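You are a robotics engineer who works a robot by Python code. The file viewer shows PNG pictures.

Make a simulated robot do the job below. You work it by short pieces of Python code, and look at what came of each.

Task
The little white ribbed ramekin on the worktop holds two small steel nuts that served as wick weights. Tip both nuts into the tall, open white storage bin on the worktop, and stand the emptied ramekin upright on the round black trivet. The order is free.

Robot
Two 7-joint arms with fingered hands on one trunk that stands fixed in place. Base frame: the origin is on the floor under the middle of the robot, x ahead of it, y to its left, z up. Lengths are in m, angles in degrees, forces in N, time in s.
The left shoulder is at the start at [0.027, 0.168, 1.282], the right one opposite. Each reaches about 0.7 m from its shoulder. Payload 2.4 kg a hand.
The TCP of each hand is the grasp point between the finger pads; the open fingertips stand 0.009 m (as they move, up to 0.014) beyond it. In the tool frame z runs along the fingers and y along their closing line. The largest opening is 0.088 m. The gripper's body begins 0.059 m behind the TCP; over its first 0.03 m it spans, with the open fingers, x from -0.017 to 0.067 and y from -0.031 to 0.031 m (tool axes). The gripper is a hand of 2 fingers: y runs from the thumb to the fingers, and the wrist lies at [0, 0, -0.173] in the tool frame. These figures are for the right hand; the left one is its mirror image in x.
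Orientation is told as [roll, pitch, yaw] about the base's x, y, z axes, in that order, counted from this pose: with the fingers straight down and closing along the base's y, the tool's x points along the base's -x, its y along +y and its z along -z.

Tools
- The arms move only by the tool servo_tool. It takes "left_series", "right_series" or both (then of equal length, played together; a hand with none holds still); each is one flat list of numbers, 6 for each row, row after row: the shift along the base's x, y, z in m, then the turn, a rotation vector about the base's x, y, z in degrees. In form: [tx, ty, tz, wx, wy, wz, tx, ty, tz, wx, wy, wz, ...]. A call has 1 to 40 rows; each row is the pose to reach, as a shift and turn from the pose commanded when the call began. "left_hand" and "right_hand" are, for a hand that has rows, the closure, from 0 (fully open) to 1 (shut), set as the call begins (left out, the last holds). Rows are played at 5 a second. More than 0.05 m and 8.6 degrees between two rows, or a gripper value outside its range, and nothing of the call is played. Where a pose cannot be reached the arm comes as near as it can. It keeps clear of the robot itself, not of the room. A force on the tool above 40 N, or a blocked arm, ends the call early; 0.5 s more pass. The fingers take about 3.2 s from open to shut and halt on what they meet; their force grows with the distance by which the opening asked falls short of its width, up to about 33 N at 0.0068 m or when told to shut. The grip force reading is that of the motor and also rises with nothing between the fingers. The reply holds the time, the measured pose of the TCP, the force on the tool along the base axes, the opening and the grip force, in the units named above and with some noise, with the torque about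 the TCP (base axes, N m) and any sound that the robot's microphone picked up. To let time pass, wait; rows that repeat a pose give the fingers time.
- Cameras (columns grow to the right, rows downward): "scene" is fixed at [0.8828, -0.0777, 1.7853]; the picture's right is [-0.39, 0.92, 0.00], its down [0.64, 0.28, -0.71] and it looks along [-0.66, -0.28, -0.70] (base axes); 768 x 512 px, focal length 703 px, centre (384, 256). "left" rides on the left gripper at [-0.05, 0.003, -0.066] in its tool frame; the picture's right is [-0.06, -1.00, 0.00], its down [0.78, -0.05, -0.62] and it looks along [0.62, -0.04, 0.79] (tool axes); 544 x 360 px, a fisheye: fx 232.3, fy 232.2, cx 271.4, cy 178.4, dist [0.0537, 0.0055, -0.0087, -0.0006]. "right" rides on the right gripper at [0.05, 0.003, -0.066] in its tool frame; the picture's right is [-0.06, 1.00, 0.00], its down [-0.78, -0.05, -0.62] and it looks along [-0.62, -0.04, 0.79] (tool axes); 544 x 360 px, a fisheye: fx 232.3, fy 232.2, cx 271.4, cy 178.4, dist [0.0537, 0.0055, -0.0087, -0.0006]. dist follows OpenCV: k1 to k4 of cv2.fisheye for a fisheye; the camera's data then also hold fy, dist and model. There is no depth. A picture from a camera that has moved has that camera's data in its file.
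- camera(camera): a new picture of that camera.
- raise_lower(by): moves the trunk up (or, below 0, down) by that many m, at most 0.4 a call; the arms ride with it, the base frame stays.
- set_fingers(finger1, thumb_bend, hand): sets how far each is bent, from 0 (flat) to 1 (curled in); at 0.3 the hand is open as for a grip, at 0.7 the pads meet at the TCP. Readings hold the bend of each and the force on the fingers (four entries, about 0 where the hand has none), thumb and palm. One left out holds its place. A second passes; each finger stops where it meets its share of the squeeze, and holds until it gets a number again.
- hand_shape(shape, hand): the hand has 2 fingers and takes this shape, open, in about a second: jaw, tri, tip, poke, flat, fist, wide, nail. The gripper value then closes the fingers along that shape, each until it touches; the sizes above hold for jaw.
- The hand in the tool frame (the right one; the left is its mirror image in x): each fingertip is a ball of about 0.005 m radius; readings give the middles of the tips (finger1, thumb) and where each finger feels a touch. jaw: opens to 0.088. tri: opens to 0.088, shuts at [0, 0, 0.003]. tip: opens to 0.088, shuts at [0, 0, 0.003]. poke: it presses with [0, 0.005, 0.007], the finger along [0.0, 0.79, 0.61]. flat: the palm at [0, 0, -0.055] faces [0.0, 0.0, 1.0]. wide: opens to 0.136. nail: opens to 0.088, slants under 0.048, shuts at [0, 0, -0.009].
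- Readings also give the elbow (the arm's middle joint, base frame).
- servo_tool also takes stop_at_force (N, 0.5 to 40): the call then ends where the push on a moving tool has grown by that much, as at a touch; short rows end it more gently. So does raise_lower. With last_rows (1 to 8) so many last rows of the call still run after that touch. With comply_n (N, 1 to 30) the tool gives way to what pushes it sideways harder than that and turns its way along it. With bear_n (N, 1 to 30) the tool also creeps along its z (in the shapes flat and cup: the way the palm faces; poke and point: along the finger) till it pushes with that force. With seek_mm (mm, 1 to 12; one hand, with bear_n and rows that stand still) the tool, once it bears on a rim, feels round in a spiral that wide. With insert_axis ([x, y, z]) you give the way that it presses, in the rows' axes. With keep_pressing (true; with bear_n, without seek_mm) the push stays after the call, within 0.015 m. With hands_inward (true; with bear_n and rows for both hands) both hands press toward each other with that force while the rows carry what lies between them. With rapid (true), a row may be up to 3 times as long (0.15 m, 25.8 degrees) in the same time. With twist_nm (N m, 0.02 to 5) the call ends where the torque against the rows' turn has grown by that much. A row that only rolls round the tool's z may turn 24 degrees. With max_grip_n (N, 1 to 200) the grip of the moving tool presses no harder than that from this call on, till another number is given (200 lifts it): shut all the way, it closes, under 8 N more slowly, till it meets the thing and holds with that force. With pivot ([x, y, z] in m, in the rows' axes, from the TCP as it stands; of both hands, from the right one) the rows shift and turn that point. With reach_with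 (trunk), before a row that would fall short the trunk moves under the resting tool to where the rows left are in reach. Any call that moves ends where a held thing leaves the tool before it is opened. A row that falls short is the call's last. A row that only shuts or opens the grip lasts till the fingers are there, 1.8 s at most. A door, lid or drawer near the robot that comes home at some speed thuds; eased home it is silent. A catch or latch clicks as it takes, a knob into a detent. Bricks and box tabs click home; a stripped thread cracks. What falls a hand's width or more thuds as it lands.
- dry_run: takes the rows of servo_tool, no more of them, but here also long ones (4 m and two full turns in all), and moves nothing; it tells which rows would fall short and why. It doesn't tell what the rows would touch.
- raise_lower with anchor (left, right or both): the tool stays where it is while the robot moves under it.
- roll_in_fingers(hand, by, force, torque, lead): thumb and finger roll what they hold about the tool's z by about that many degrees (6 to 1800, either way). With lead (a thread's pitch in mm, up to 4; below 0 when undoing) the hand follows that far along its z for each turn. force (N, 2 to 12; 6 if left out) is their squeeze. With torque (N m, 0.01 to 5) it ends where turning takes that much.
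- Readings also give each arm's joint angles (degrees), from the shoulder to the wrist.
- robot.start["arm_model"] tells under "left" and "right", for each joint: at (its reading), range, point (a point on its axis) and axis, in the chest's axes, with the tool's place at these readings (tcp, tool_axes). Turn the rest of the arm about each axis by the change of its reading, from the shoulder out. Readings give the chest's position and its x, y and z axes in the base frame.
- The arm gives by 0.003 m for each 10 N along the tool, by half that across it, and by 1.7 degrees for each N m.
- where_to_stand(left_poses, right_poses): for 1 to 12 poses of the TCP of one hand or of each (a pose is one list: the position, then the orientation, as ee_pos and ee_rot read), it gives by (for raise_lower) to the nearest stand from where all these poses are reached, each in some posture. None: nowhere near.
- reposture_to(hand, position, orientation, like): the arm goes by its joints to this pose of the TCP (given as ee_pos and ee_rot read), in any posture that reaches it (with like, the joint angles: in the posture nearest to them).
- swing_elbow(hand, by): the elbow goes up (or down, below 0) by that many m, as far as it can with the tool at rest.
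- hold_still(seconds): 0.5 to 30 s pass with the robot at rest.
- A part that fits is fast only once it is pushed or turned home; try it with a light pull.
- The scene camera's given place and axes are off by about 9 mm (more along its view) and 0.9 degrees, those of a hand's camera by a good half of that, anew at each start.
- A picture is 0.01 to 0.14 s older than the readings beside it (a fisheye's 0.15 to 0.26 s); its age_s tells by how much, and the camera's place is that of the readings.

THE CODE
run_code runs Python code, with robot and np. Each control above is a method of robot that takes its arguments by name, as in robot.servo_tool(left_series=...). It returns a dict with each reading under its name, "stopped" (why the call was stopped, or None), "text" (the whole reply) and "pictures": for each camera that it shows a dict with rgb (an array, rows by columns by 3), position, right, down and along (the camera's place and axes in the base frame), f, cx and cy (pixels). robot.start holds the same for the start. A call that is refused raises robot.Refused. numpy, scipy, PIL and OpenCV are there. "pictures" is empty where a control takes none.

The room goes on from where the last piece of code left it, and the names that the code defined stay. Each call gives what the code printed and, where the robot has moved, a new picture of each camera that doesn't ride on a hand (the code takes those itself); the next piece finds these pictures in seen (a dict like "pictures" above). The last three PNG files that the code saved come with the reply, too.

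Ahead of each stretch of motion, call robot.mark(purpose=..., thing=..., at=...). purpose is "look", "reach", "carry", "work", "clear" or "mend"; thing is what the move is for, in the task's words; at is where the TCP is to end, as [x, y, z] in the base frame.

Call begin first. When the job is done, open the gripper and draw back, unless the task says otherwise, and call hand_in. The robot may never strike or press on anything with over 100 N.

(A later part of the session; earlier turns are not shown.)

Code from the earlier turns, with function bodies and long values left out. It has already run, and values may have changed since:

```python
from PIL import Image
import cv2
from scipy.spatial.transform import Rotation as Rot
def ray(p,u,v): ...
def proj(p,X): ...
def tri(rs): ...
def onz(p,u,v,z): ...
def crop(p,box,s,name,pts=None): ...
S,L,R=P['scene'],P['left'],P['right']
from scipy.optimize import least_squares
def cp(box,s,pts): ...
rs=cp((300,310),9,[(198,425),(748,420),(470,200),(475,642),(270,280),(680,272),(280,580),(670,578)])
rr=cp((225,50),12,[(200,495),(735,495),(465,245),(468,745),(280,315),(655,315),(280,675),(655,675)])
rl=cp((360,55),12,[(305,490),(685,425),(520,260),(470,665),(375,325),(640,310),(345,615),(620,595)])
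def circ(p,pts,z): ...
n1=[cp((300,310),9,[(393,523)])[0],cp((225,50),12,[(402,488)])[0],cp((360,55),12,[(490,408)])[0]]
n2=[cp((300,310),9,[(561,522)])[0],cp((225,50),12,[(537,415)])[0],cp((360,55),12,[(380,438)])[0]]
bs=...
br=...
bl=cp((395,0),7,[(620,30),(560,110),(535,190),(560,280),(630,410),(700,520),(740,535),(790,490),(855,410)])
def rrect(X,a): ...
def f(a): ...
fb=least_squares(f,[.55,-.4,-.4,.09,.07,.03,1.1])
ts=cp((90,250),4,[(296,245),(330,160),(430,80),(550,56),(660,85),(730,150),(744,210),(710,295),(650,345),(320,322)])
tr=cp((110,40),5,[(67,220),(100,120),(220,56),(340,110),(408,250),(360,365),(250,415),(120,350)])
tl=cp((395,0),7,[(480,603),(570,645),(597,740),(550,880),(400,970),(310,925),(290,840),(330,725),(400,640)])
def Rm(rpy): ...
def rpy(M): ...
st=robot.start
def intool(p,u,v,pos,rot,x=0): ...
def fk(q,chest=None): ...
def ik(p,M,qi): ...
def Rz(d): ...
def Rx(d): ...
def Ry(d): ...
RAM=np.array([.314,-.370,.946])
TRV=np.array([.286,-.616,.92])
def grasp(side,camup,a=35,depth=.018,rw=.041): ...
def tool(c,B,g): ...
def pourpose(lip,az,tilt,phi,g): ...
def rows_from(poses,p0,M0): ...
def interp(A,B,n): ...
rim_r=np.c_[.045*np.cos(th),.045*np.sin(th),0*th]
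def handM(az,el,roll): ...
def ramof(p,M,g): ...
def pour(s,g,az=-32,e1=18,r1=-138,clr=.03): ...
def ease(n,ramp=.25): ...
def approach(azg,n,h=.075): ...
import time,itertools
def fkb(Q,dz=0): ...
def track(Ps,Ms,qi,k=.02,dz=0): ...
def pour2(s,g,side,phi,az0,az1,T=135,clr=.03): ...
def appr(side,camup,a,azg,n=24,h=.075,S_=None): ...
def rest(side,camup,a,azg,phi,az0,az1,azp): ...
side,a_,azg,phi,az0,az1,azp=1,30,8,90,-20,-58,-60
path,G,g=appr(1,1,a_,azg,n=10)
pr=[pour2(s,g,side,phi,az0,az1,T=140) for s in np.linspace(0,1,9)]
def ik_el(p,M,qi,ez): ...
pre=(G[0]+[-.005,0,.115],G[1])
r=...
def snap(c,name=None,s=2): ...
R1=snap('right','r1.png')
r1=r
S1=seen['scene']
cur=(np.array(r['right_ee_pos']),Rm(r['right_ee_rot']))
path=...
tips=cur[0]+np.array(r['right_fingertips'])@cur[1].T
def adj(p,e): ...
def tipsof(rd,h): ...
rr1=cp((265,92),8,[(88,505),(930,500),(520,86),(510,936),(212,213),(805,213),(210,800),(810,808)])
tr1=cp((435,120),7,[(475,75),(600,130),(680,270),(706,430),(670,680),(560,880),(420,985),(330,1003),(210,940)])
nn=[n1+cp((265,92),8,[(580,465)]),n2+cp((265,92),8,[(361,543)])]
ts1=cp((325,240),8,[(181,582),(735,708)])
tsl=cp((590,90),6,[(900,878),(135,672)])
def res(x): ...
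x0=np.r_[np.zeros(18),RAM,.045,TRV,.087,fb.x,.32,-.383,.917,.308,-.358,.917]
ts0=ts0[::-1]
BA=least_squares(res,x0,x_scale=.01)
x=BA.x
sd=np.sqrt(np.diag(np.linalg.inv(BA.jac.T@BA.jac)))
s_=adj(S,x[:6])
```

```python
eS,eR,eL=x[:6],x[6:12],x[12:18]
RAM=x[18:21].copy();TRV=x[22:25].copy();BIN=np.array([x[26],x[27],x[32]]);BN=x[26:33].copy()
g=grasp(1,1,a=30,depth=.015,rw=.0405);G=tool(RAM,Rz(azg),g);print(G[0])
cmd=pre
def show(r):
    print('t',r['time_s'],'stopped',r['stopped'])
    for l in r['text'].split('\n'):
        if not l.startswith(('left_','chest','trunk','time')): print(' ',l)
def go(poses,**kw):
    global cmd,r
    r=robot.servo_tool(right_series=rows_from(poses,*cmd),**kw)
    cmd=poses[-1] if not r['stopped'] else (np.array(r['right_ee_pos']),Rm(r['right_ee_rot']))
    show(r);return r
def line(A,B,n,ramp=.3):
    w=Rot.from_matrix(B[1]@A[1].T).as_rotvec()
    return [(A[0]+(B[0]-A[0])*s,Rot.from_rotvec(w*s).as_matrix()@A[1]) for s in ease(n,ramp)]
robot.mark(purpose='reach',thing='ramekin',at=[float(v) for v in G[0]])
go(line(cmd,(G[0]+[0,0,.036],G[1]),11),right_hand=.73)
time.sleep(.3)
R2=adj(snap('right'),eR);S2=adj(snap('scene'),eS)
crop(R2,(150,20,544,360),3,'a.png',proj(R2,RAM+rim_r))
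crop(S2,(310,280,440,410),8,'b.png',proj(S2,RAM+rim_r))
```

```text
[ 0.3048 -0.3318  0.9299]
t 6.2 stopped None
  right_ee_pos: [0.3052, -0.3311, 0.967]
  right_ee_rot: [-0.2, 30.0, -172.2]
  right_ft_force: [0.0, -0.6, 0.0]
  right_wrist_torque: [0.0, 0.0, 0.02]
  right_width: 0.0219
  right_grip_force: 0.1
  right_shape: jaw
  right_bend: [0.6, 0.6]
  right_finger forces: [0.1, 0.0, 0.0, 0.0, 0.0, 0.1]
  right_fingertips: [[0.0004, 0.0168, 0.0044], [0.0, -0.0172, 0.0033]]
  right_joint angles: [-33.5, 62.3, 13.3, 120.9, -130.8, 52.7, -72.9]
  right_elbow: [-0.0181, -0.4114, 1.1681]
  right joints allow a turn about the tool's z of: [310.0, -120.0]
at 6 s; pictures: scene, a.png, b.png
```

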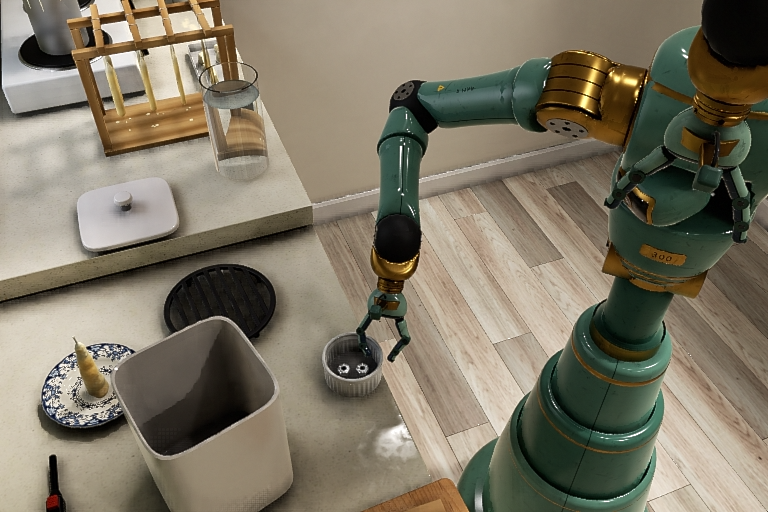

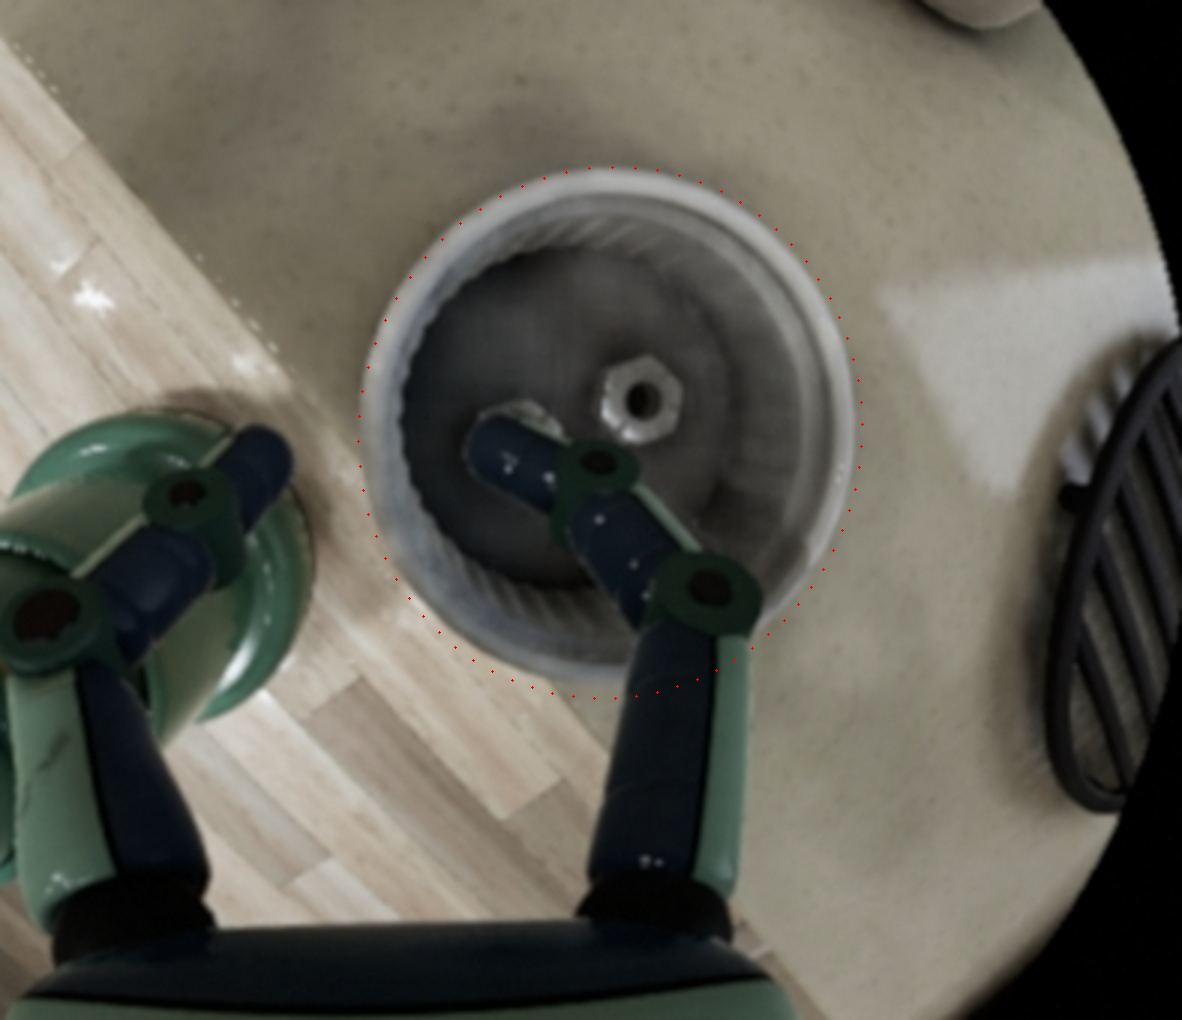

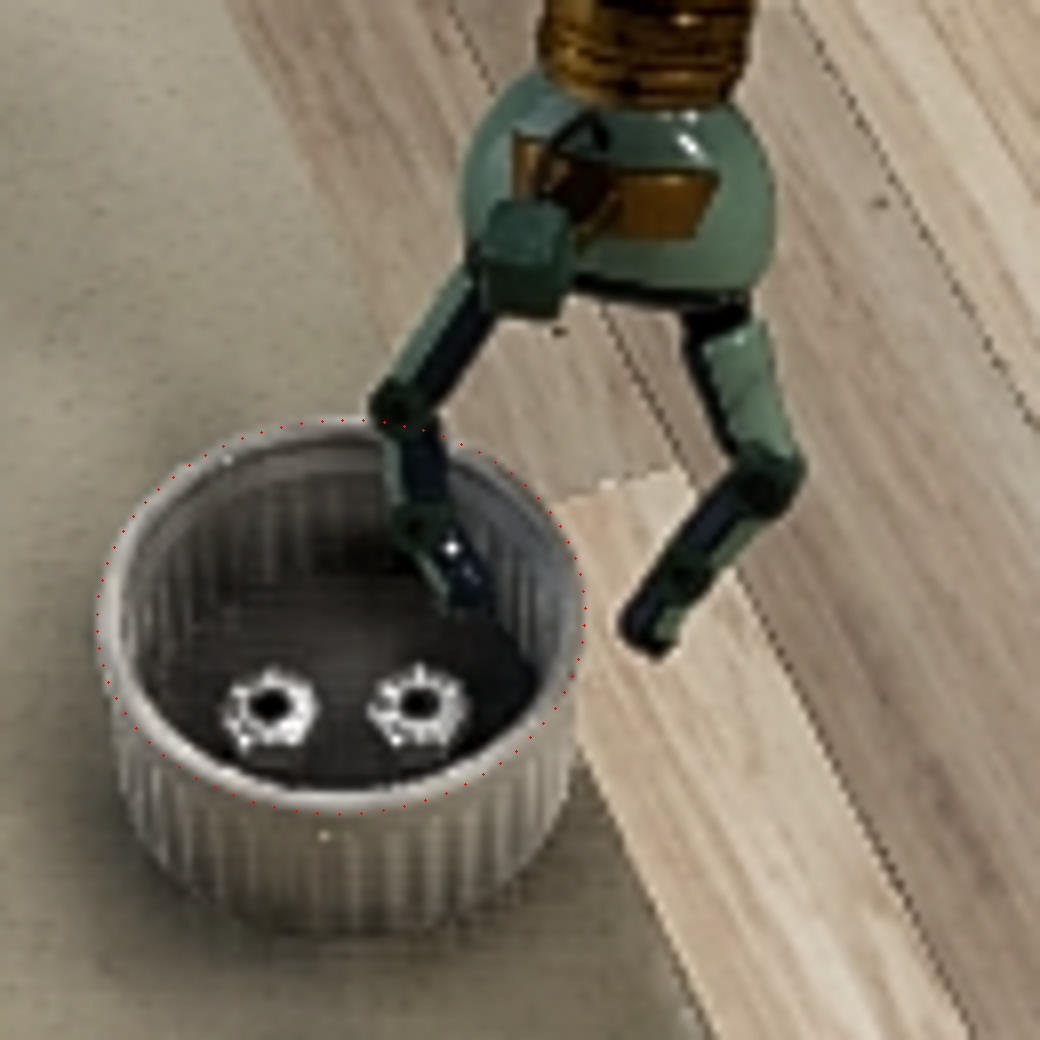

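```python
RAM=np.array([.3116,-.3714,.944])
g=(np.array([-.002,.040,-.015]),g[1]);G=tool(RAM,Rz(azg),g);print(G[0])
robot.mark(purpose='reach',thing='ramekin',at=[float(v) for v in G[0]])
go(line(cmd,G,8),stop_at_force=5)
if not r['stopped']:
    go([G],right_hand=1.0)
time.sleep(.3)
R3=adj(snap('right'),eR);S3=adj(snap('scene'),eS)
crop(R3,(150,20,544,360),3,'a.png',proj(R3,RAM+rim_r))
crop(S3,(310,280,440,410),8,'b.png',proj(S3,RAM+rim_r))
```

```text
[ 0.3041 -0.3321  0.929 ]
t 8.3 stopped None
  right_ee_pos: [0.3048, -0.3321, 0.9284]
  right_ee_rot: [-0.3, 30.1, -172.2]
  right_ft_force: [-0.4, -0.2, -0.6]
  right_wrist_torque: [0.03, -0.01, 0.02]
  right_width: 0.0219
  right_grip_force: 0.1
  right_shape: jaw
  right_bend: [0.6, 0.6]
  right_finger forces: [0.0, 0.1, 0.0, 0.0, 0.0, 0.1]
  right_fingertips: [[0.0004, 0.0168, 0.0044], [0.0, -0.0172, 0.0033]]
  right_joint angles: [-28.7, 59.2, 4.8, 114.9, -134.5, 48.2, -75.0]
  right_elbow: [-0.0195, -0.3981, 1.1505]
  right joints allow a turn about the tool's z of: [310.0, -130.0]
t 9.6 stopped None
  right_ee_pos: [0.3047, -0.3322, 0.928]
  right_ee_rot: [-0.2, 29.9, -172.2]
  right_ft_force: [0.5, 1.0, -0.6]
  right_mean force: [-0.09, 0.21, 0.1]
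  right_wrist_torque: [-0.01, 0.0, -0.04]
  right_width: 0.0
  right_grip_force: 33.1
  right_shape: jaw
  right_bend: [0.71, 0.7]
  right_finger forces: [22.7, 0.0, 0.1, 0.1, 23.1, 0.1]
  right_fingertips: [[0.0011, 0.0039, 0.0028], [-0.0004, -0.005, 0.0025]]
  right_touch: [[0.0005, 0.0015, 0.003], [-0.0002, -0.0029, 0.0033]]
  right_joint angles: [-28.7, 59.2, 4.8, 114.9, -134.5, 48.2, -75.1]
  right_elbow: [-0.0195, -0.3981, 1.1505]
  right joints allow a turn about the tool's z of: [310.0, -130.0]
at 10 s; pictures: scene, a.png, b.png
```

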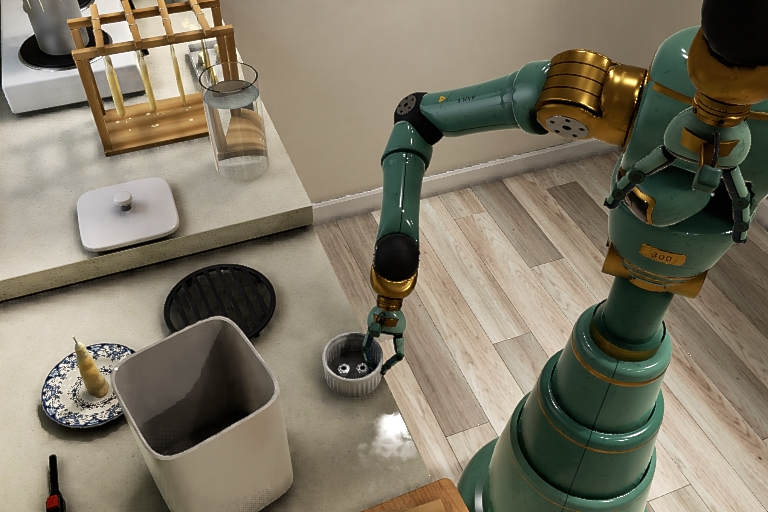

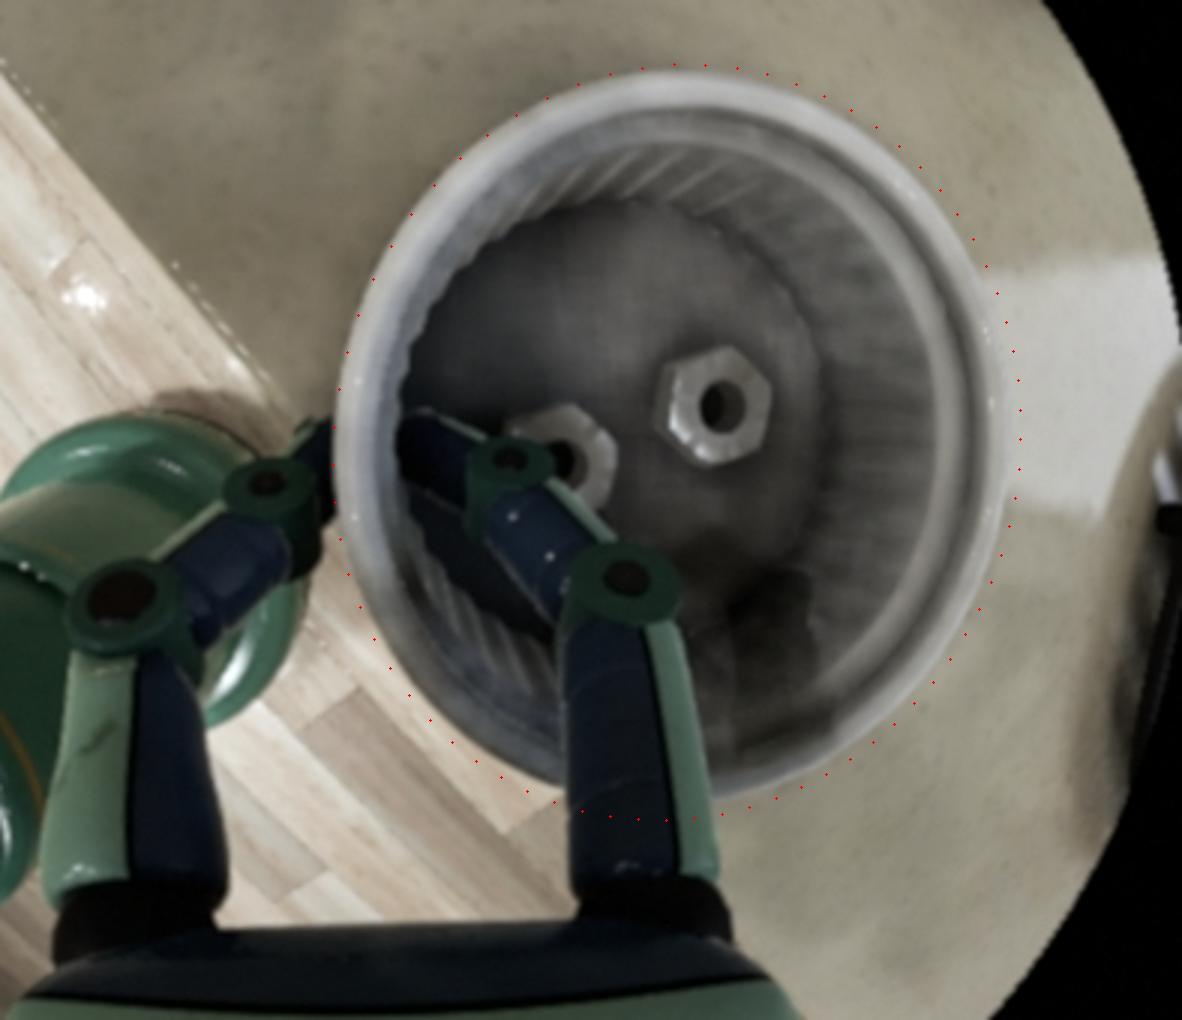

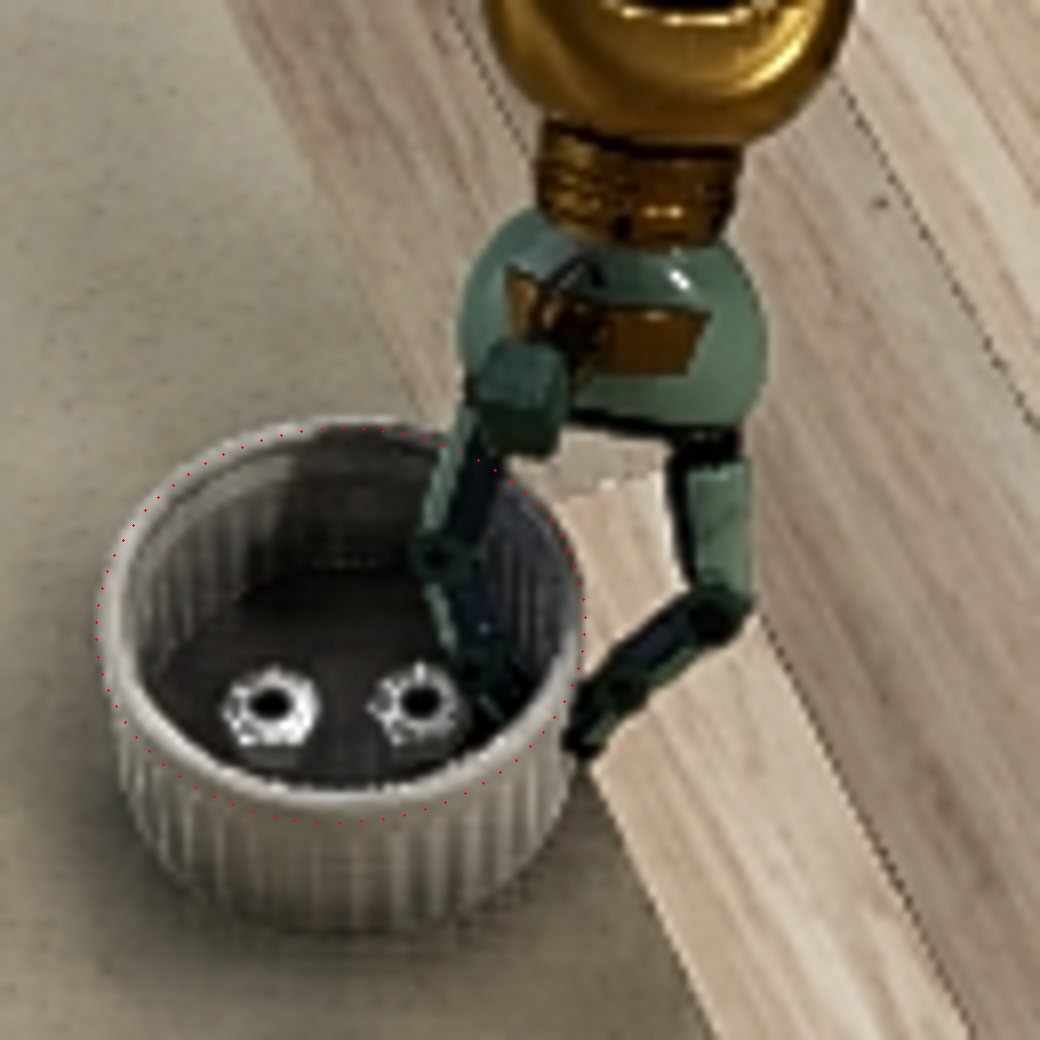

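```python
P0=pour2(0,g,1,phi,az0,az1)
robot.mark(purpose='carry',thing='ramekin',at=[float(v) for v in P0[0]])
go(line(cmd,(G[0]+[0,0,.035],G[1]),6,.45))
time.sleep(.3)
R4=adj(snap('right'),eR);S4=adj(snap('scene'),eS)
def now(): return (np.array(r['right_ee_pos']),Rm(r['right_ee_rot']))
c,B=ramof(*now(),g)
crop(R4,(150,20,544,360),3,'a.png',proj(R4,c+rim_r@B.T))
crop(S4,(310,270,440,400),8,'b.png',proj(S4,c+rim_r@B.T))
```

```text
t 11.3 stopped None
  right_ee_pos: [0.3039, -0.3305, 0.9651]
  right_ee_rot: [-0.4, 30.0, -172.4]
  right_ft_force: [-0.6, 0.4, -2.1]
  right_wrist_torque: [0.08, 0.02, -0.03]
  right_width: 0.0
  right_grip_force: 33.0
  right_shape: jaw
  right_bend: [0.63, 0.8]
  right_finger forces: [29.2, 0.1, 0.0, 0.0, 28.2, 0.1]
  right_fingertips: [[0.0002, 0.0121, 0.0049], [0.0005, 0.0036, -0.0031]]
  right_touch: [[-0.0005, 0.0111, 0.0035], [-0.0013, 0.0055, 0.0036]]
  right_joint angles: [-33.5, 62.4, 12.8, 120.6, -130.9, 52.2, -72.8]
  right_elbow: [-0.0179, -0.4097, 1.1703]
  right joints allow a turn about the tool's z of: [310.0, -120.0]
at 11 s; pictures: scene, a.png, b.png
```

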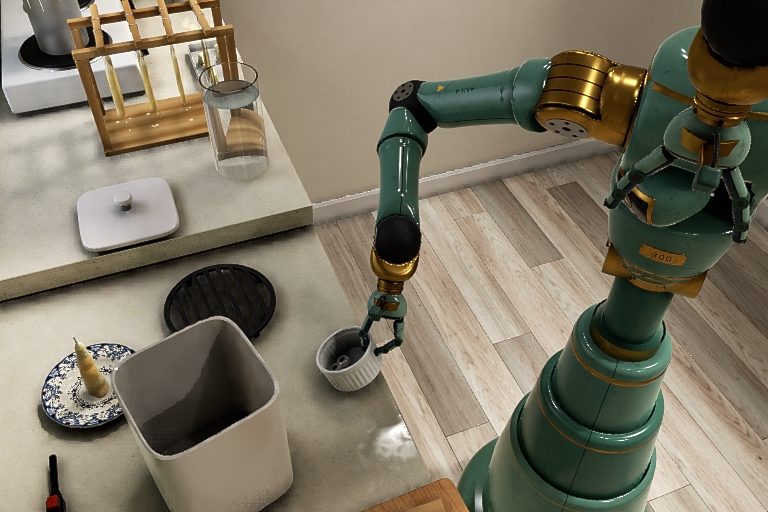

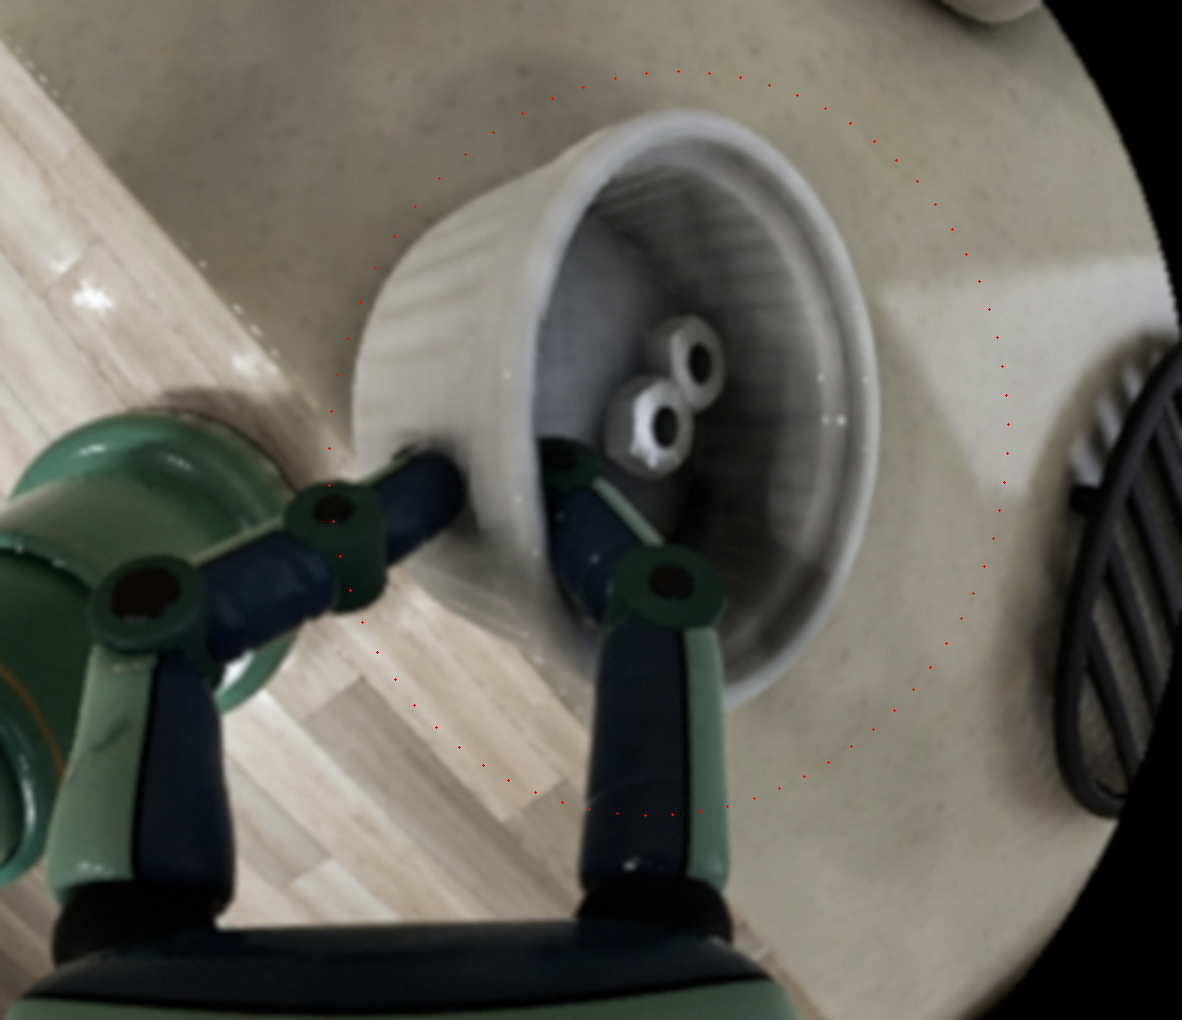

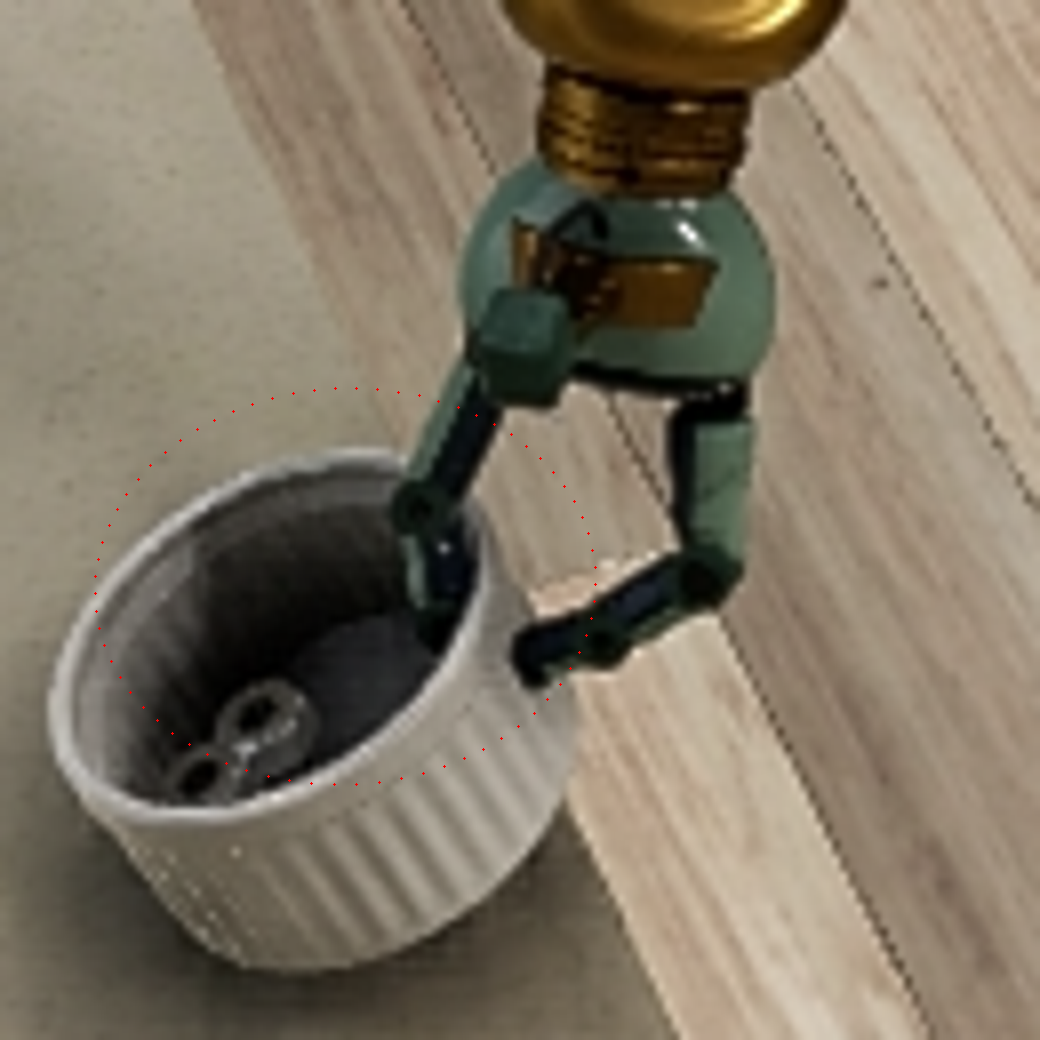

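```python
def fitrim(obs,c0,n0,Rr=.0445):
    def f(a):
        c=a[:3];n=Rot.from_rotvec(a[3:6]).apply(n0);o=[[a[3:6]@n0]]
        for p,pts,w in obs:
            for u,v in pts:
                O,d=ray(p,u,v);X=O+d*((c-O)@n)/(d@n);o.append([(np.linalg.norm(X-c)-Rr)*w])
        return np.concatenate(o)
    s=least_squares(f,np.r_[c0,0,0,0],x_scale=[.01]*3+[.2]*3);return s.x[:3],Rot.from_rotvec(s.x[3:6]).apply(n0),np.abs(s.fun).max()
o_r=cp((150,20),3,[(690,110),(780,150),(850,270),(879,410),(860,550),(800,655),(735,705),(535,560),(520,430),(525,290),(560,190),(620,127)])
o_s=cp((310,270),8,[(48,715),(90,615),(200,510),(350,450),(490,540),(470,640),(400,730),(300,800),(170,828),(80,790)])
c4,n4,e=fitrim([(R4,o_r,1),(S4,o_s,.7)],c+[0,-.01,-.03],np.array([0,-.57,.82]));print(c4,n4,e,np.degrees(np.arccos(n4[2])))
t=np.arccos(n4[2]);print('lowest',c4[2]-.044*np.cos(t)-.039*np.sin(t))
o_r3=cp((150,20),3,[(680,70),(870,135),(975,280),(1006,420),(970,600),(860,740),(730,797),(500,755),(380,620),(334,450),(385,260),(510,122)])
o_s3=cp((310,280),8,[(103,615),(150,495),(340,415),(583,610),(520,750),(340,810),(170,755)])
print(fitrim([(R3,o_r3,1),(S3,o_s3,.7)],RAM,np.array([0,0,1.])))
rr_=robot.camera(camera='right');print(rr_.keys());print(rr_['text'])
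crop(rr_['pictures']['right'],(150,20,544,360),3,'a.png',o_r)
```

```text
[ 0.3161 -0.3833  0.9602] [ 0.0888 -0.459   0.8825] 0.00199346045778679 28.05648931730209
lowest 0.9030725859680275
(array([ 0.3111, -0.3717,  0.9431]), array([-0.0088, -0.0249,  0.9997]), np.float64(0.0031611424178753633))
dict_keys(['stopped', 'text', 'taken', 'pictures'])
taken
at 11 s; pictures: a.png
```

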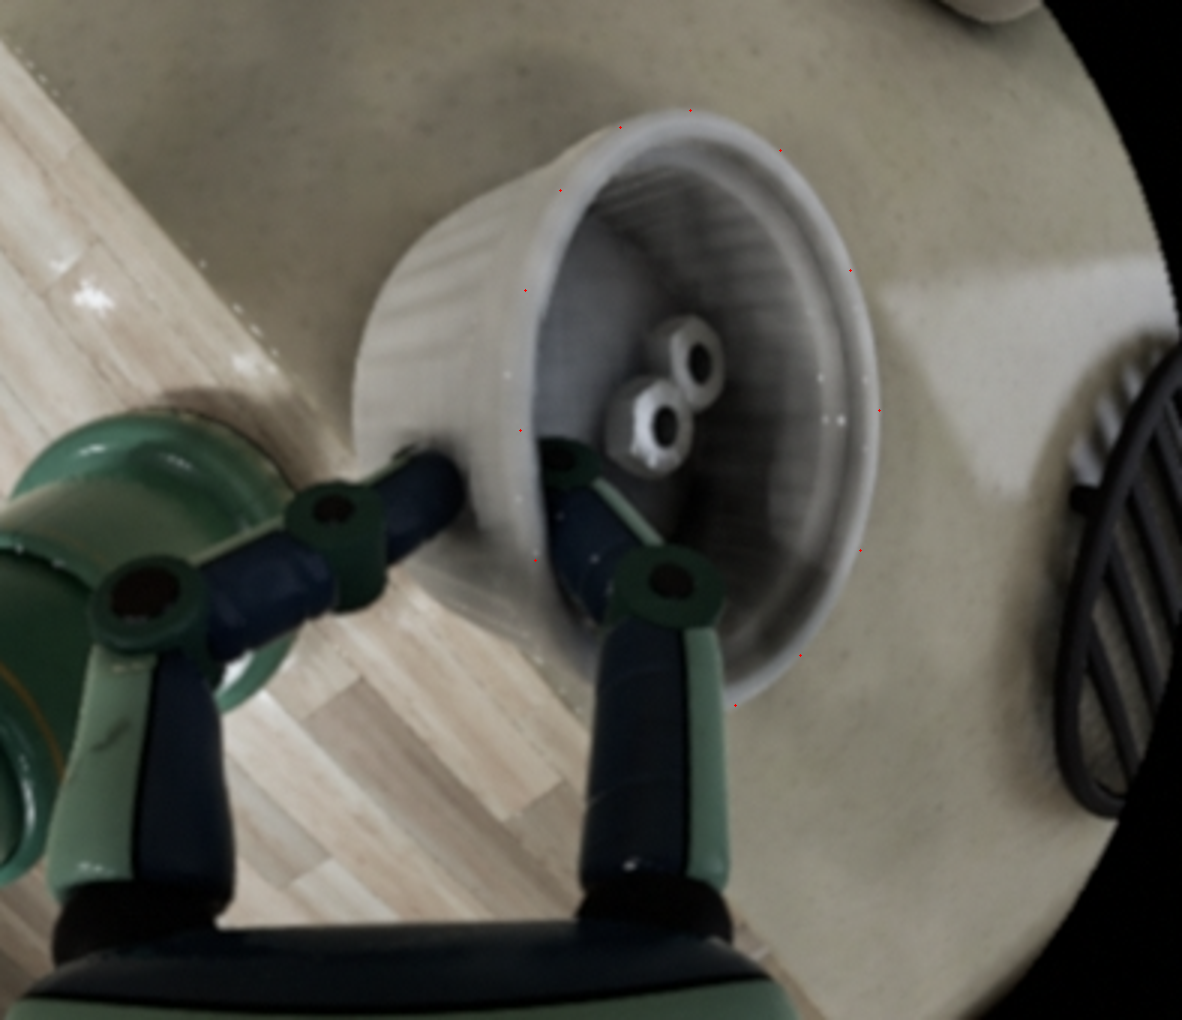

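```python
r=robot.hold_still(seconds=1.5);show(r)
R5=adj(snap('right'),eR);S5=adj(snap('scene'),eS)
p,M=now()
ct=M.T@(c4-p);nt=M.T@n4;print('ram in tool',ct,nt)
def ramcoord(X):
    d=X-ct;h=d@nt;return round(float(np.linalg.norm(d-h*nt)),4),round(float(h),4)
for nm,q,xx in [('f dj',(560,460),.007),('f mj',(670,581),.008),('t dj',(334,509),.007),('t mj',(145,594),.008)]:
    X=intool(R4,*cp((150,20),3,[q])[0],r['right_ee_pos'],r['right_ee_rot'],xx);X[0]=0;print(nm,X,ramcoord(X))
for X in r['right_fingertips']: print('tip',ramcoord(np.array(X)))
for X in r['right_touch']: print('touch',ramcoord(np.array(X)))
crop(R5,(150,20,544,360),3,'a.png',o_r);crop(S5,(310,270,440,400),8,'b.png',o_s)
L5=adj(snap('left'),eL);crop(L5,(350,50,450,150),10,'c.png')
```

```text
t 12.8 stopped None
  right_ee_pos: [0.3039, -0.3305, 0.965]
  right_ee_rot: [-0.4, 30.0, -172.4]
  right_ft_force: [0.2, 0.4, -2.3]
  right_mean force: [-0.04, 0.22, -1.92]
  right_wrist_torque: [0.11, 0.01, 0.0]
  right_width: 0.001
  right_grip_force: 32.9
  right_shape: jaw
  right_bend: [0.63, 0.79]
  right_finger forces: [28.8, 0.0, 0.0, 0.0, 28.0, 0.0]
  right_fingertips: [[0.0002, 0.0121, 0.0049], [0.0002, 0.0057, -0.0025]]
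  right_touch: [[-0.0003, 0.0095, 0.0037], [-0.0009, 0.0058, 0.002]]
  right_joint angles: [-33.5, 62.4, 12.8, 120.6, -130.9, 52.1, -72.9]
  right_elbow: [-0.0179, -0.4097, 1.1703]
ram in tool [0.002  0.054  0.0063] [ 0.4649  0.4614 -0.7538]
f dj [ 0.      0.0212 -0.0065] (0.0347, -0.0064)
f mj [ 0.      0.0274 -0.0272] (0.0411, 0.012)
t dj [ 0.     -0.0046 -0.0133] (0.0604, -0.0132)
t mj [ 0.     -0.0224 -0.0259] (0.082, -0.0119)
tip (0.0373, -0.0191)
tip (0.0463, -0.0165)
touch (0.0401, -0.0197)
touch (0.044, -0.0204)
at 13 s; pictures: scene, a.png, b.png, c.png
```

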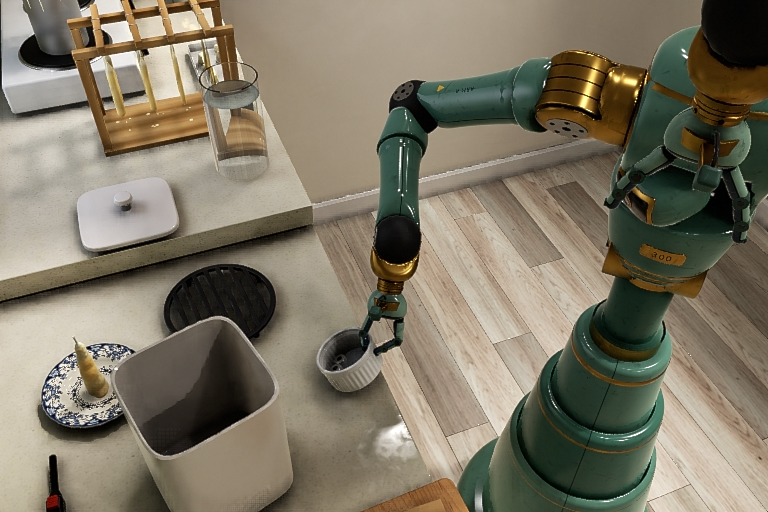

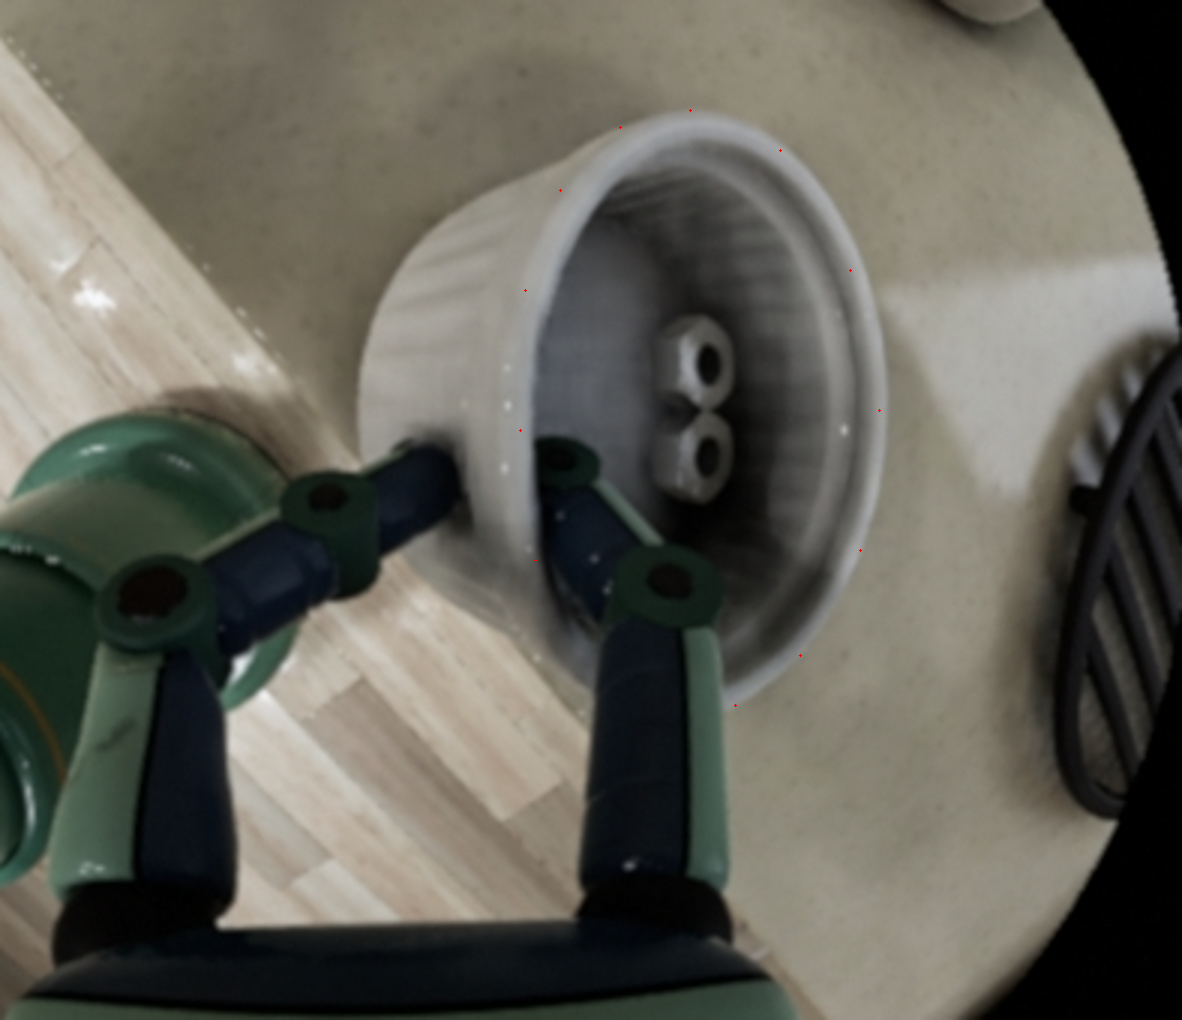

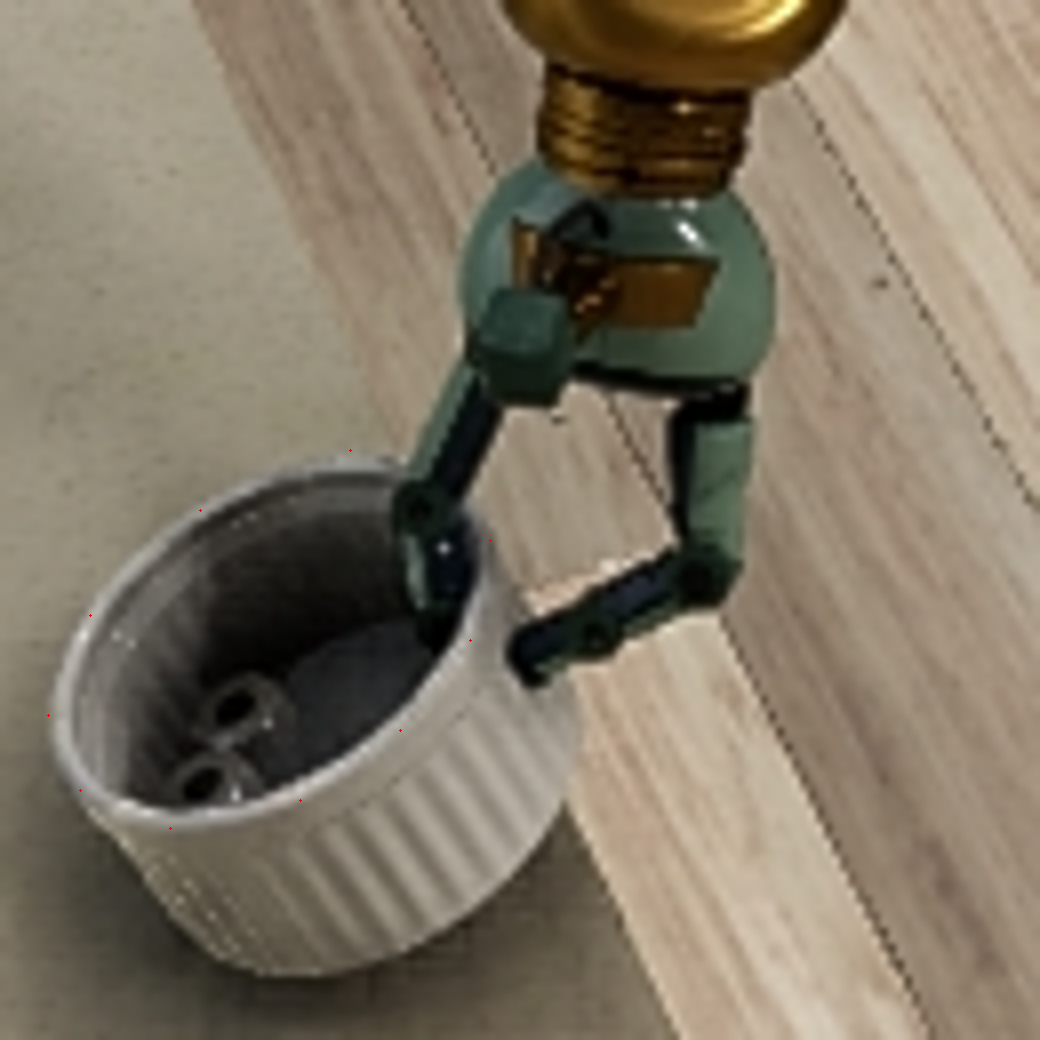

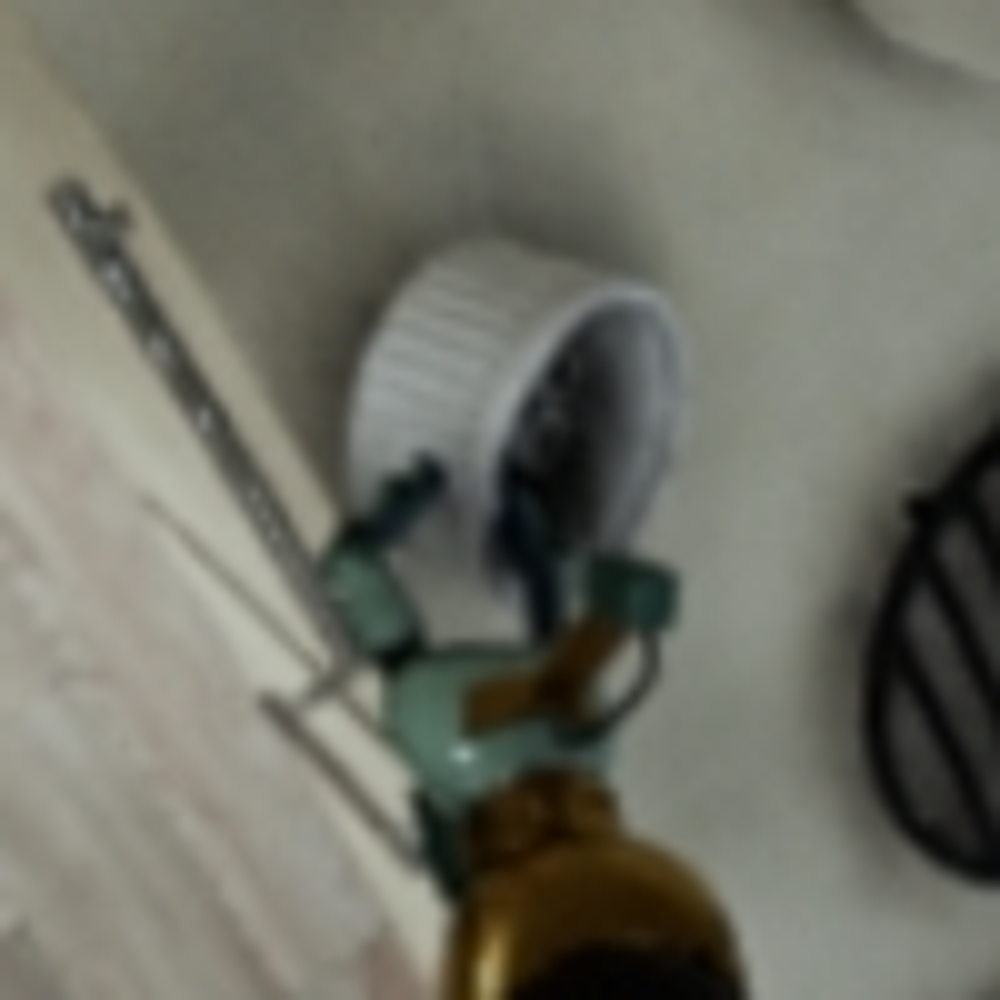

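```python
ims=[R5['rgb'][50:270,230:460]]
for k in range(3):
    r=robot.hold_still(seconds=1.2)
    print(r['time_s'],r['right_mean force'],r['right_wrist_torque'],r['right_bend'],r['right_finger forces'],r['right_fingertips'],r['right_touch'])
    R6=adj(snap('right'),eR);ims.append(R6['rgb'][50:270,230:460])
def grid(ims,name,s=3,cols=2):
    while len(ims)%cols: ims=ims+[ims[0]*0]
    a=np.vstack([np.hstack(ims[i:i+cols]) for i in range(0,len(ims),cols)]);Image.fromarray(a).resize((a.shape[1]*s,a.shape[0]*s),Image.BICUBIC).save(name)
grid(ims,'a.png')
gr=[cv2.cvtColor(i,cv2.COLOR_RGB2GRAY) for i in ims]
grid([np.dstack([gr[0],gr[3],gr[3]])],'b.png',5,1)
```

```text
14.0 [-0.14, -0.2, -2.41] [0.1, 0.03, -0.03] [0.63, 0.79] [28.8, 0.0, 0.1, 0.1, 27.9, 0.0] [[0.0002, 0.0121, 0.0049], [0.0002, 0.0057, -0.0025]] [[0.0001, 0.0093, 0.0044], [-0.001, 0.006, 0.0019]]
15.2 [-0.01, 0.08, -2.08] [0.08, 0.01, -0.03] [0.63, 0.79] [28.9, 0.1, 0.0, 0.0, 28.0, 0.0] [[0.0002, 0.0121, 0.0049], [0.0002, 0.0057, -0.0025]] [[0.0008, 0.0095, 0.0035], [-0.0012, 0.0067, 0.0014]]
16.4 [0.29, 0.14, -2.05] [0.08, 0.01, 0.02] [0.63, 0.79] [28.8, 0.1, 0.1, 0.0, 28.0, 0.1] [[0.0002, 0.0121, 0.0049], [0.0002, 0.0057, -0.0025]] [[0.0012, 0.0105, 0.0041], [-0.0004, 0.0059, 0.0021]]
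at 16 s; pictures: scene, a.png, b.png
```

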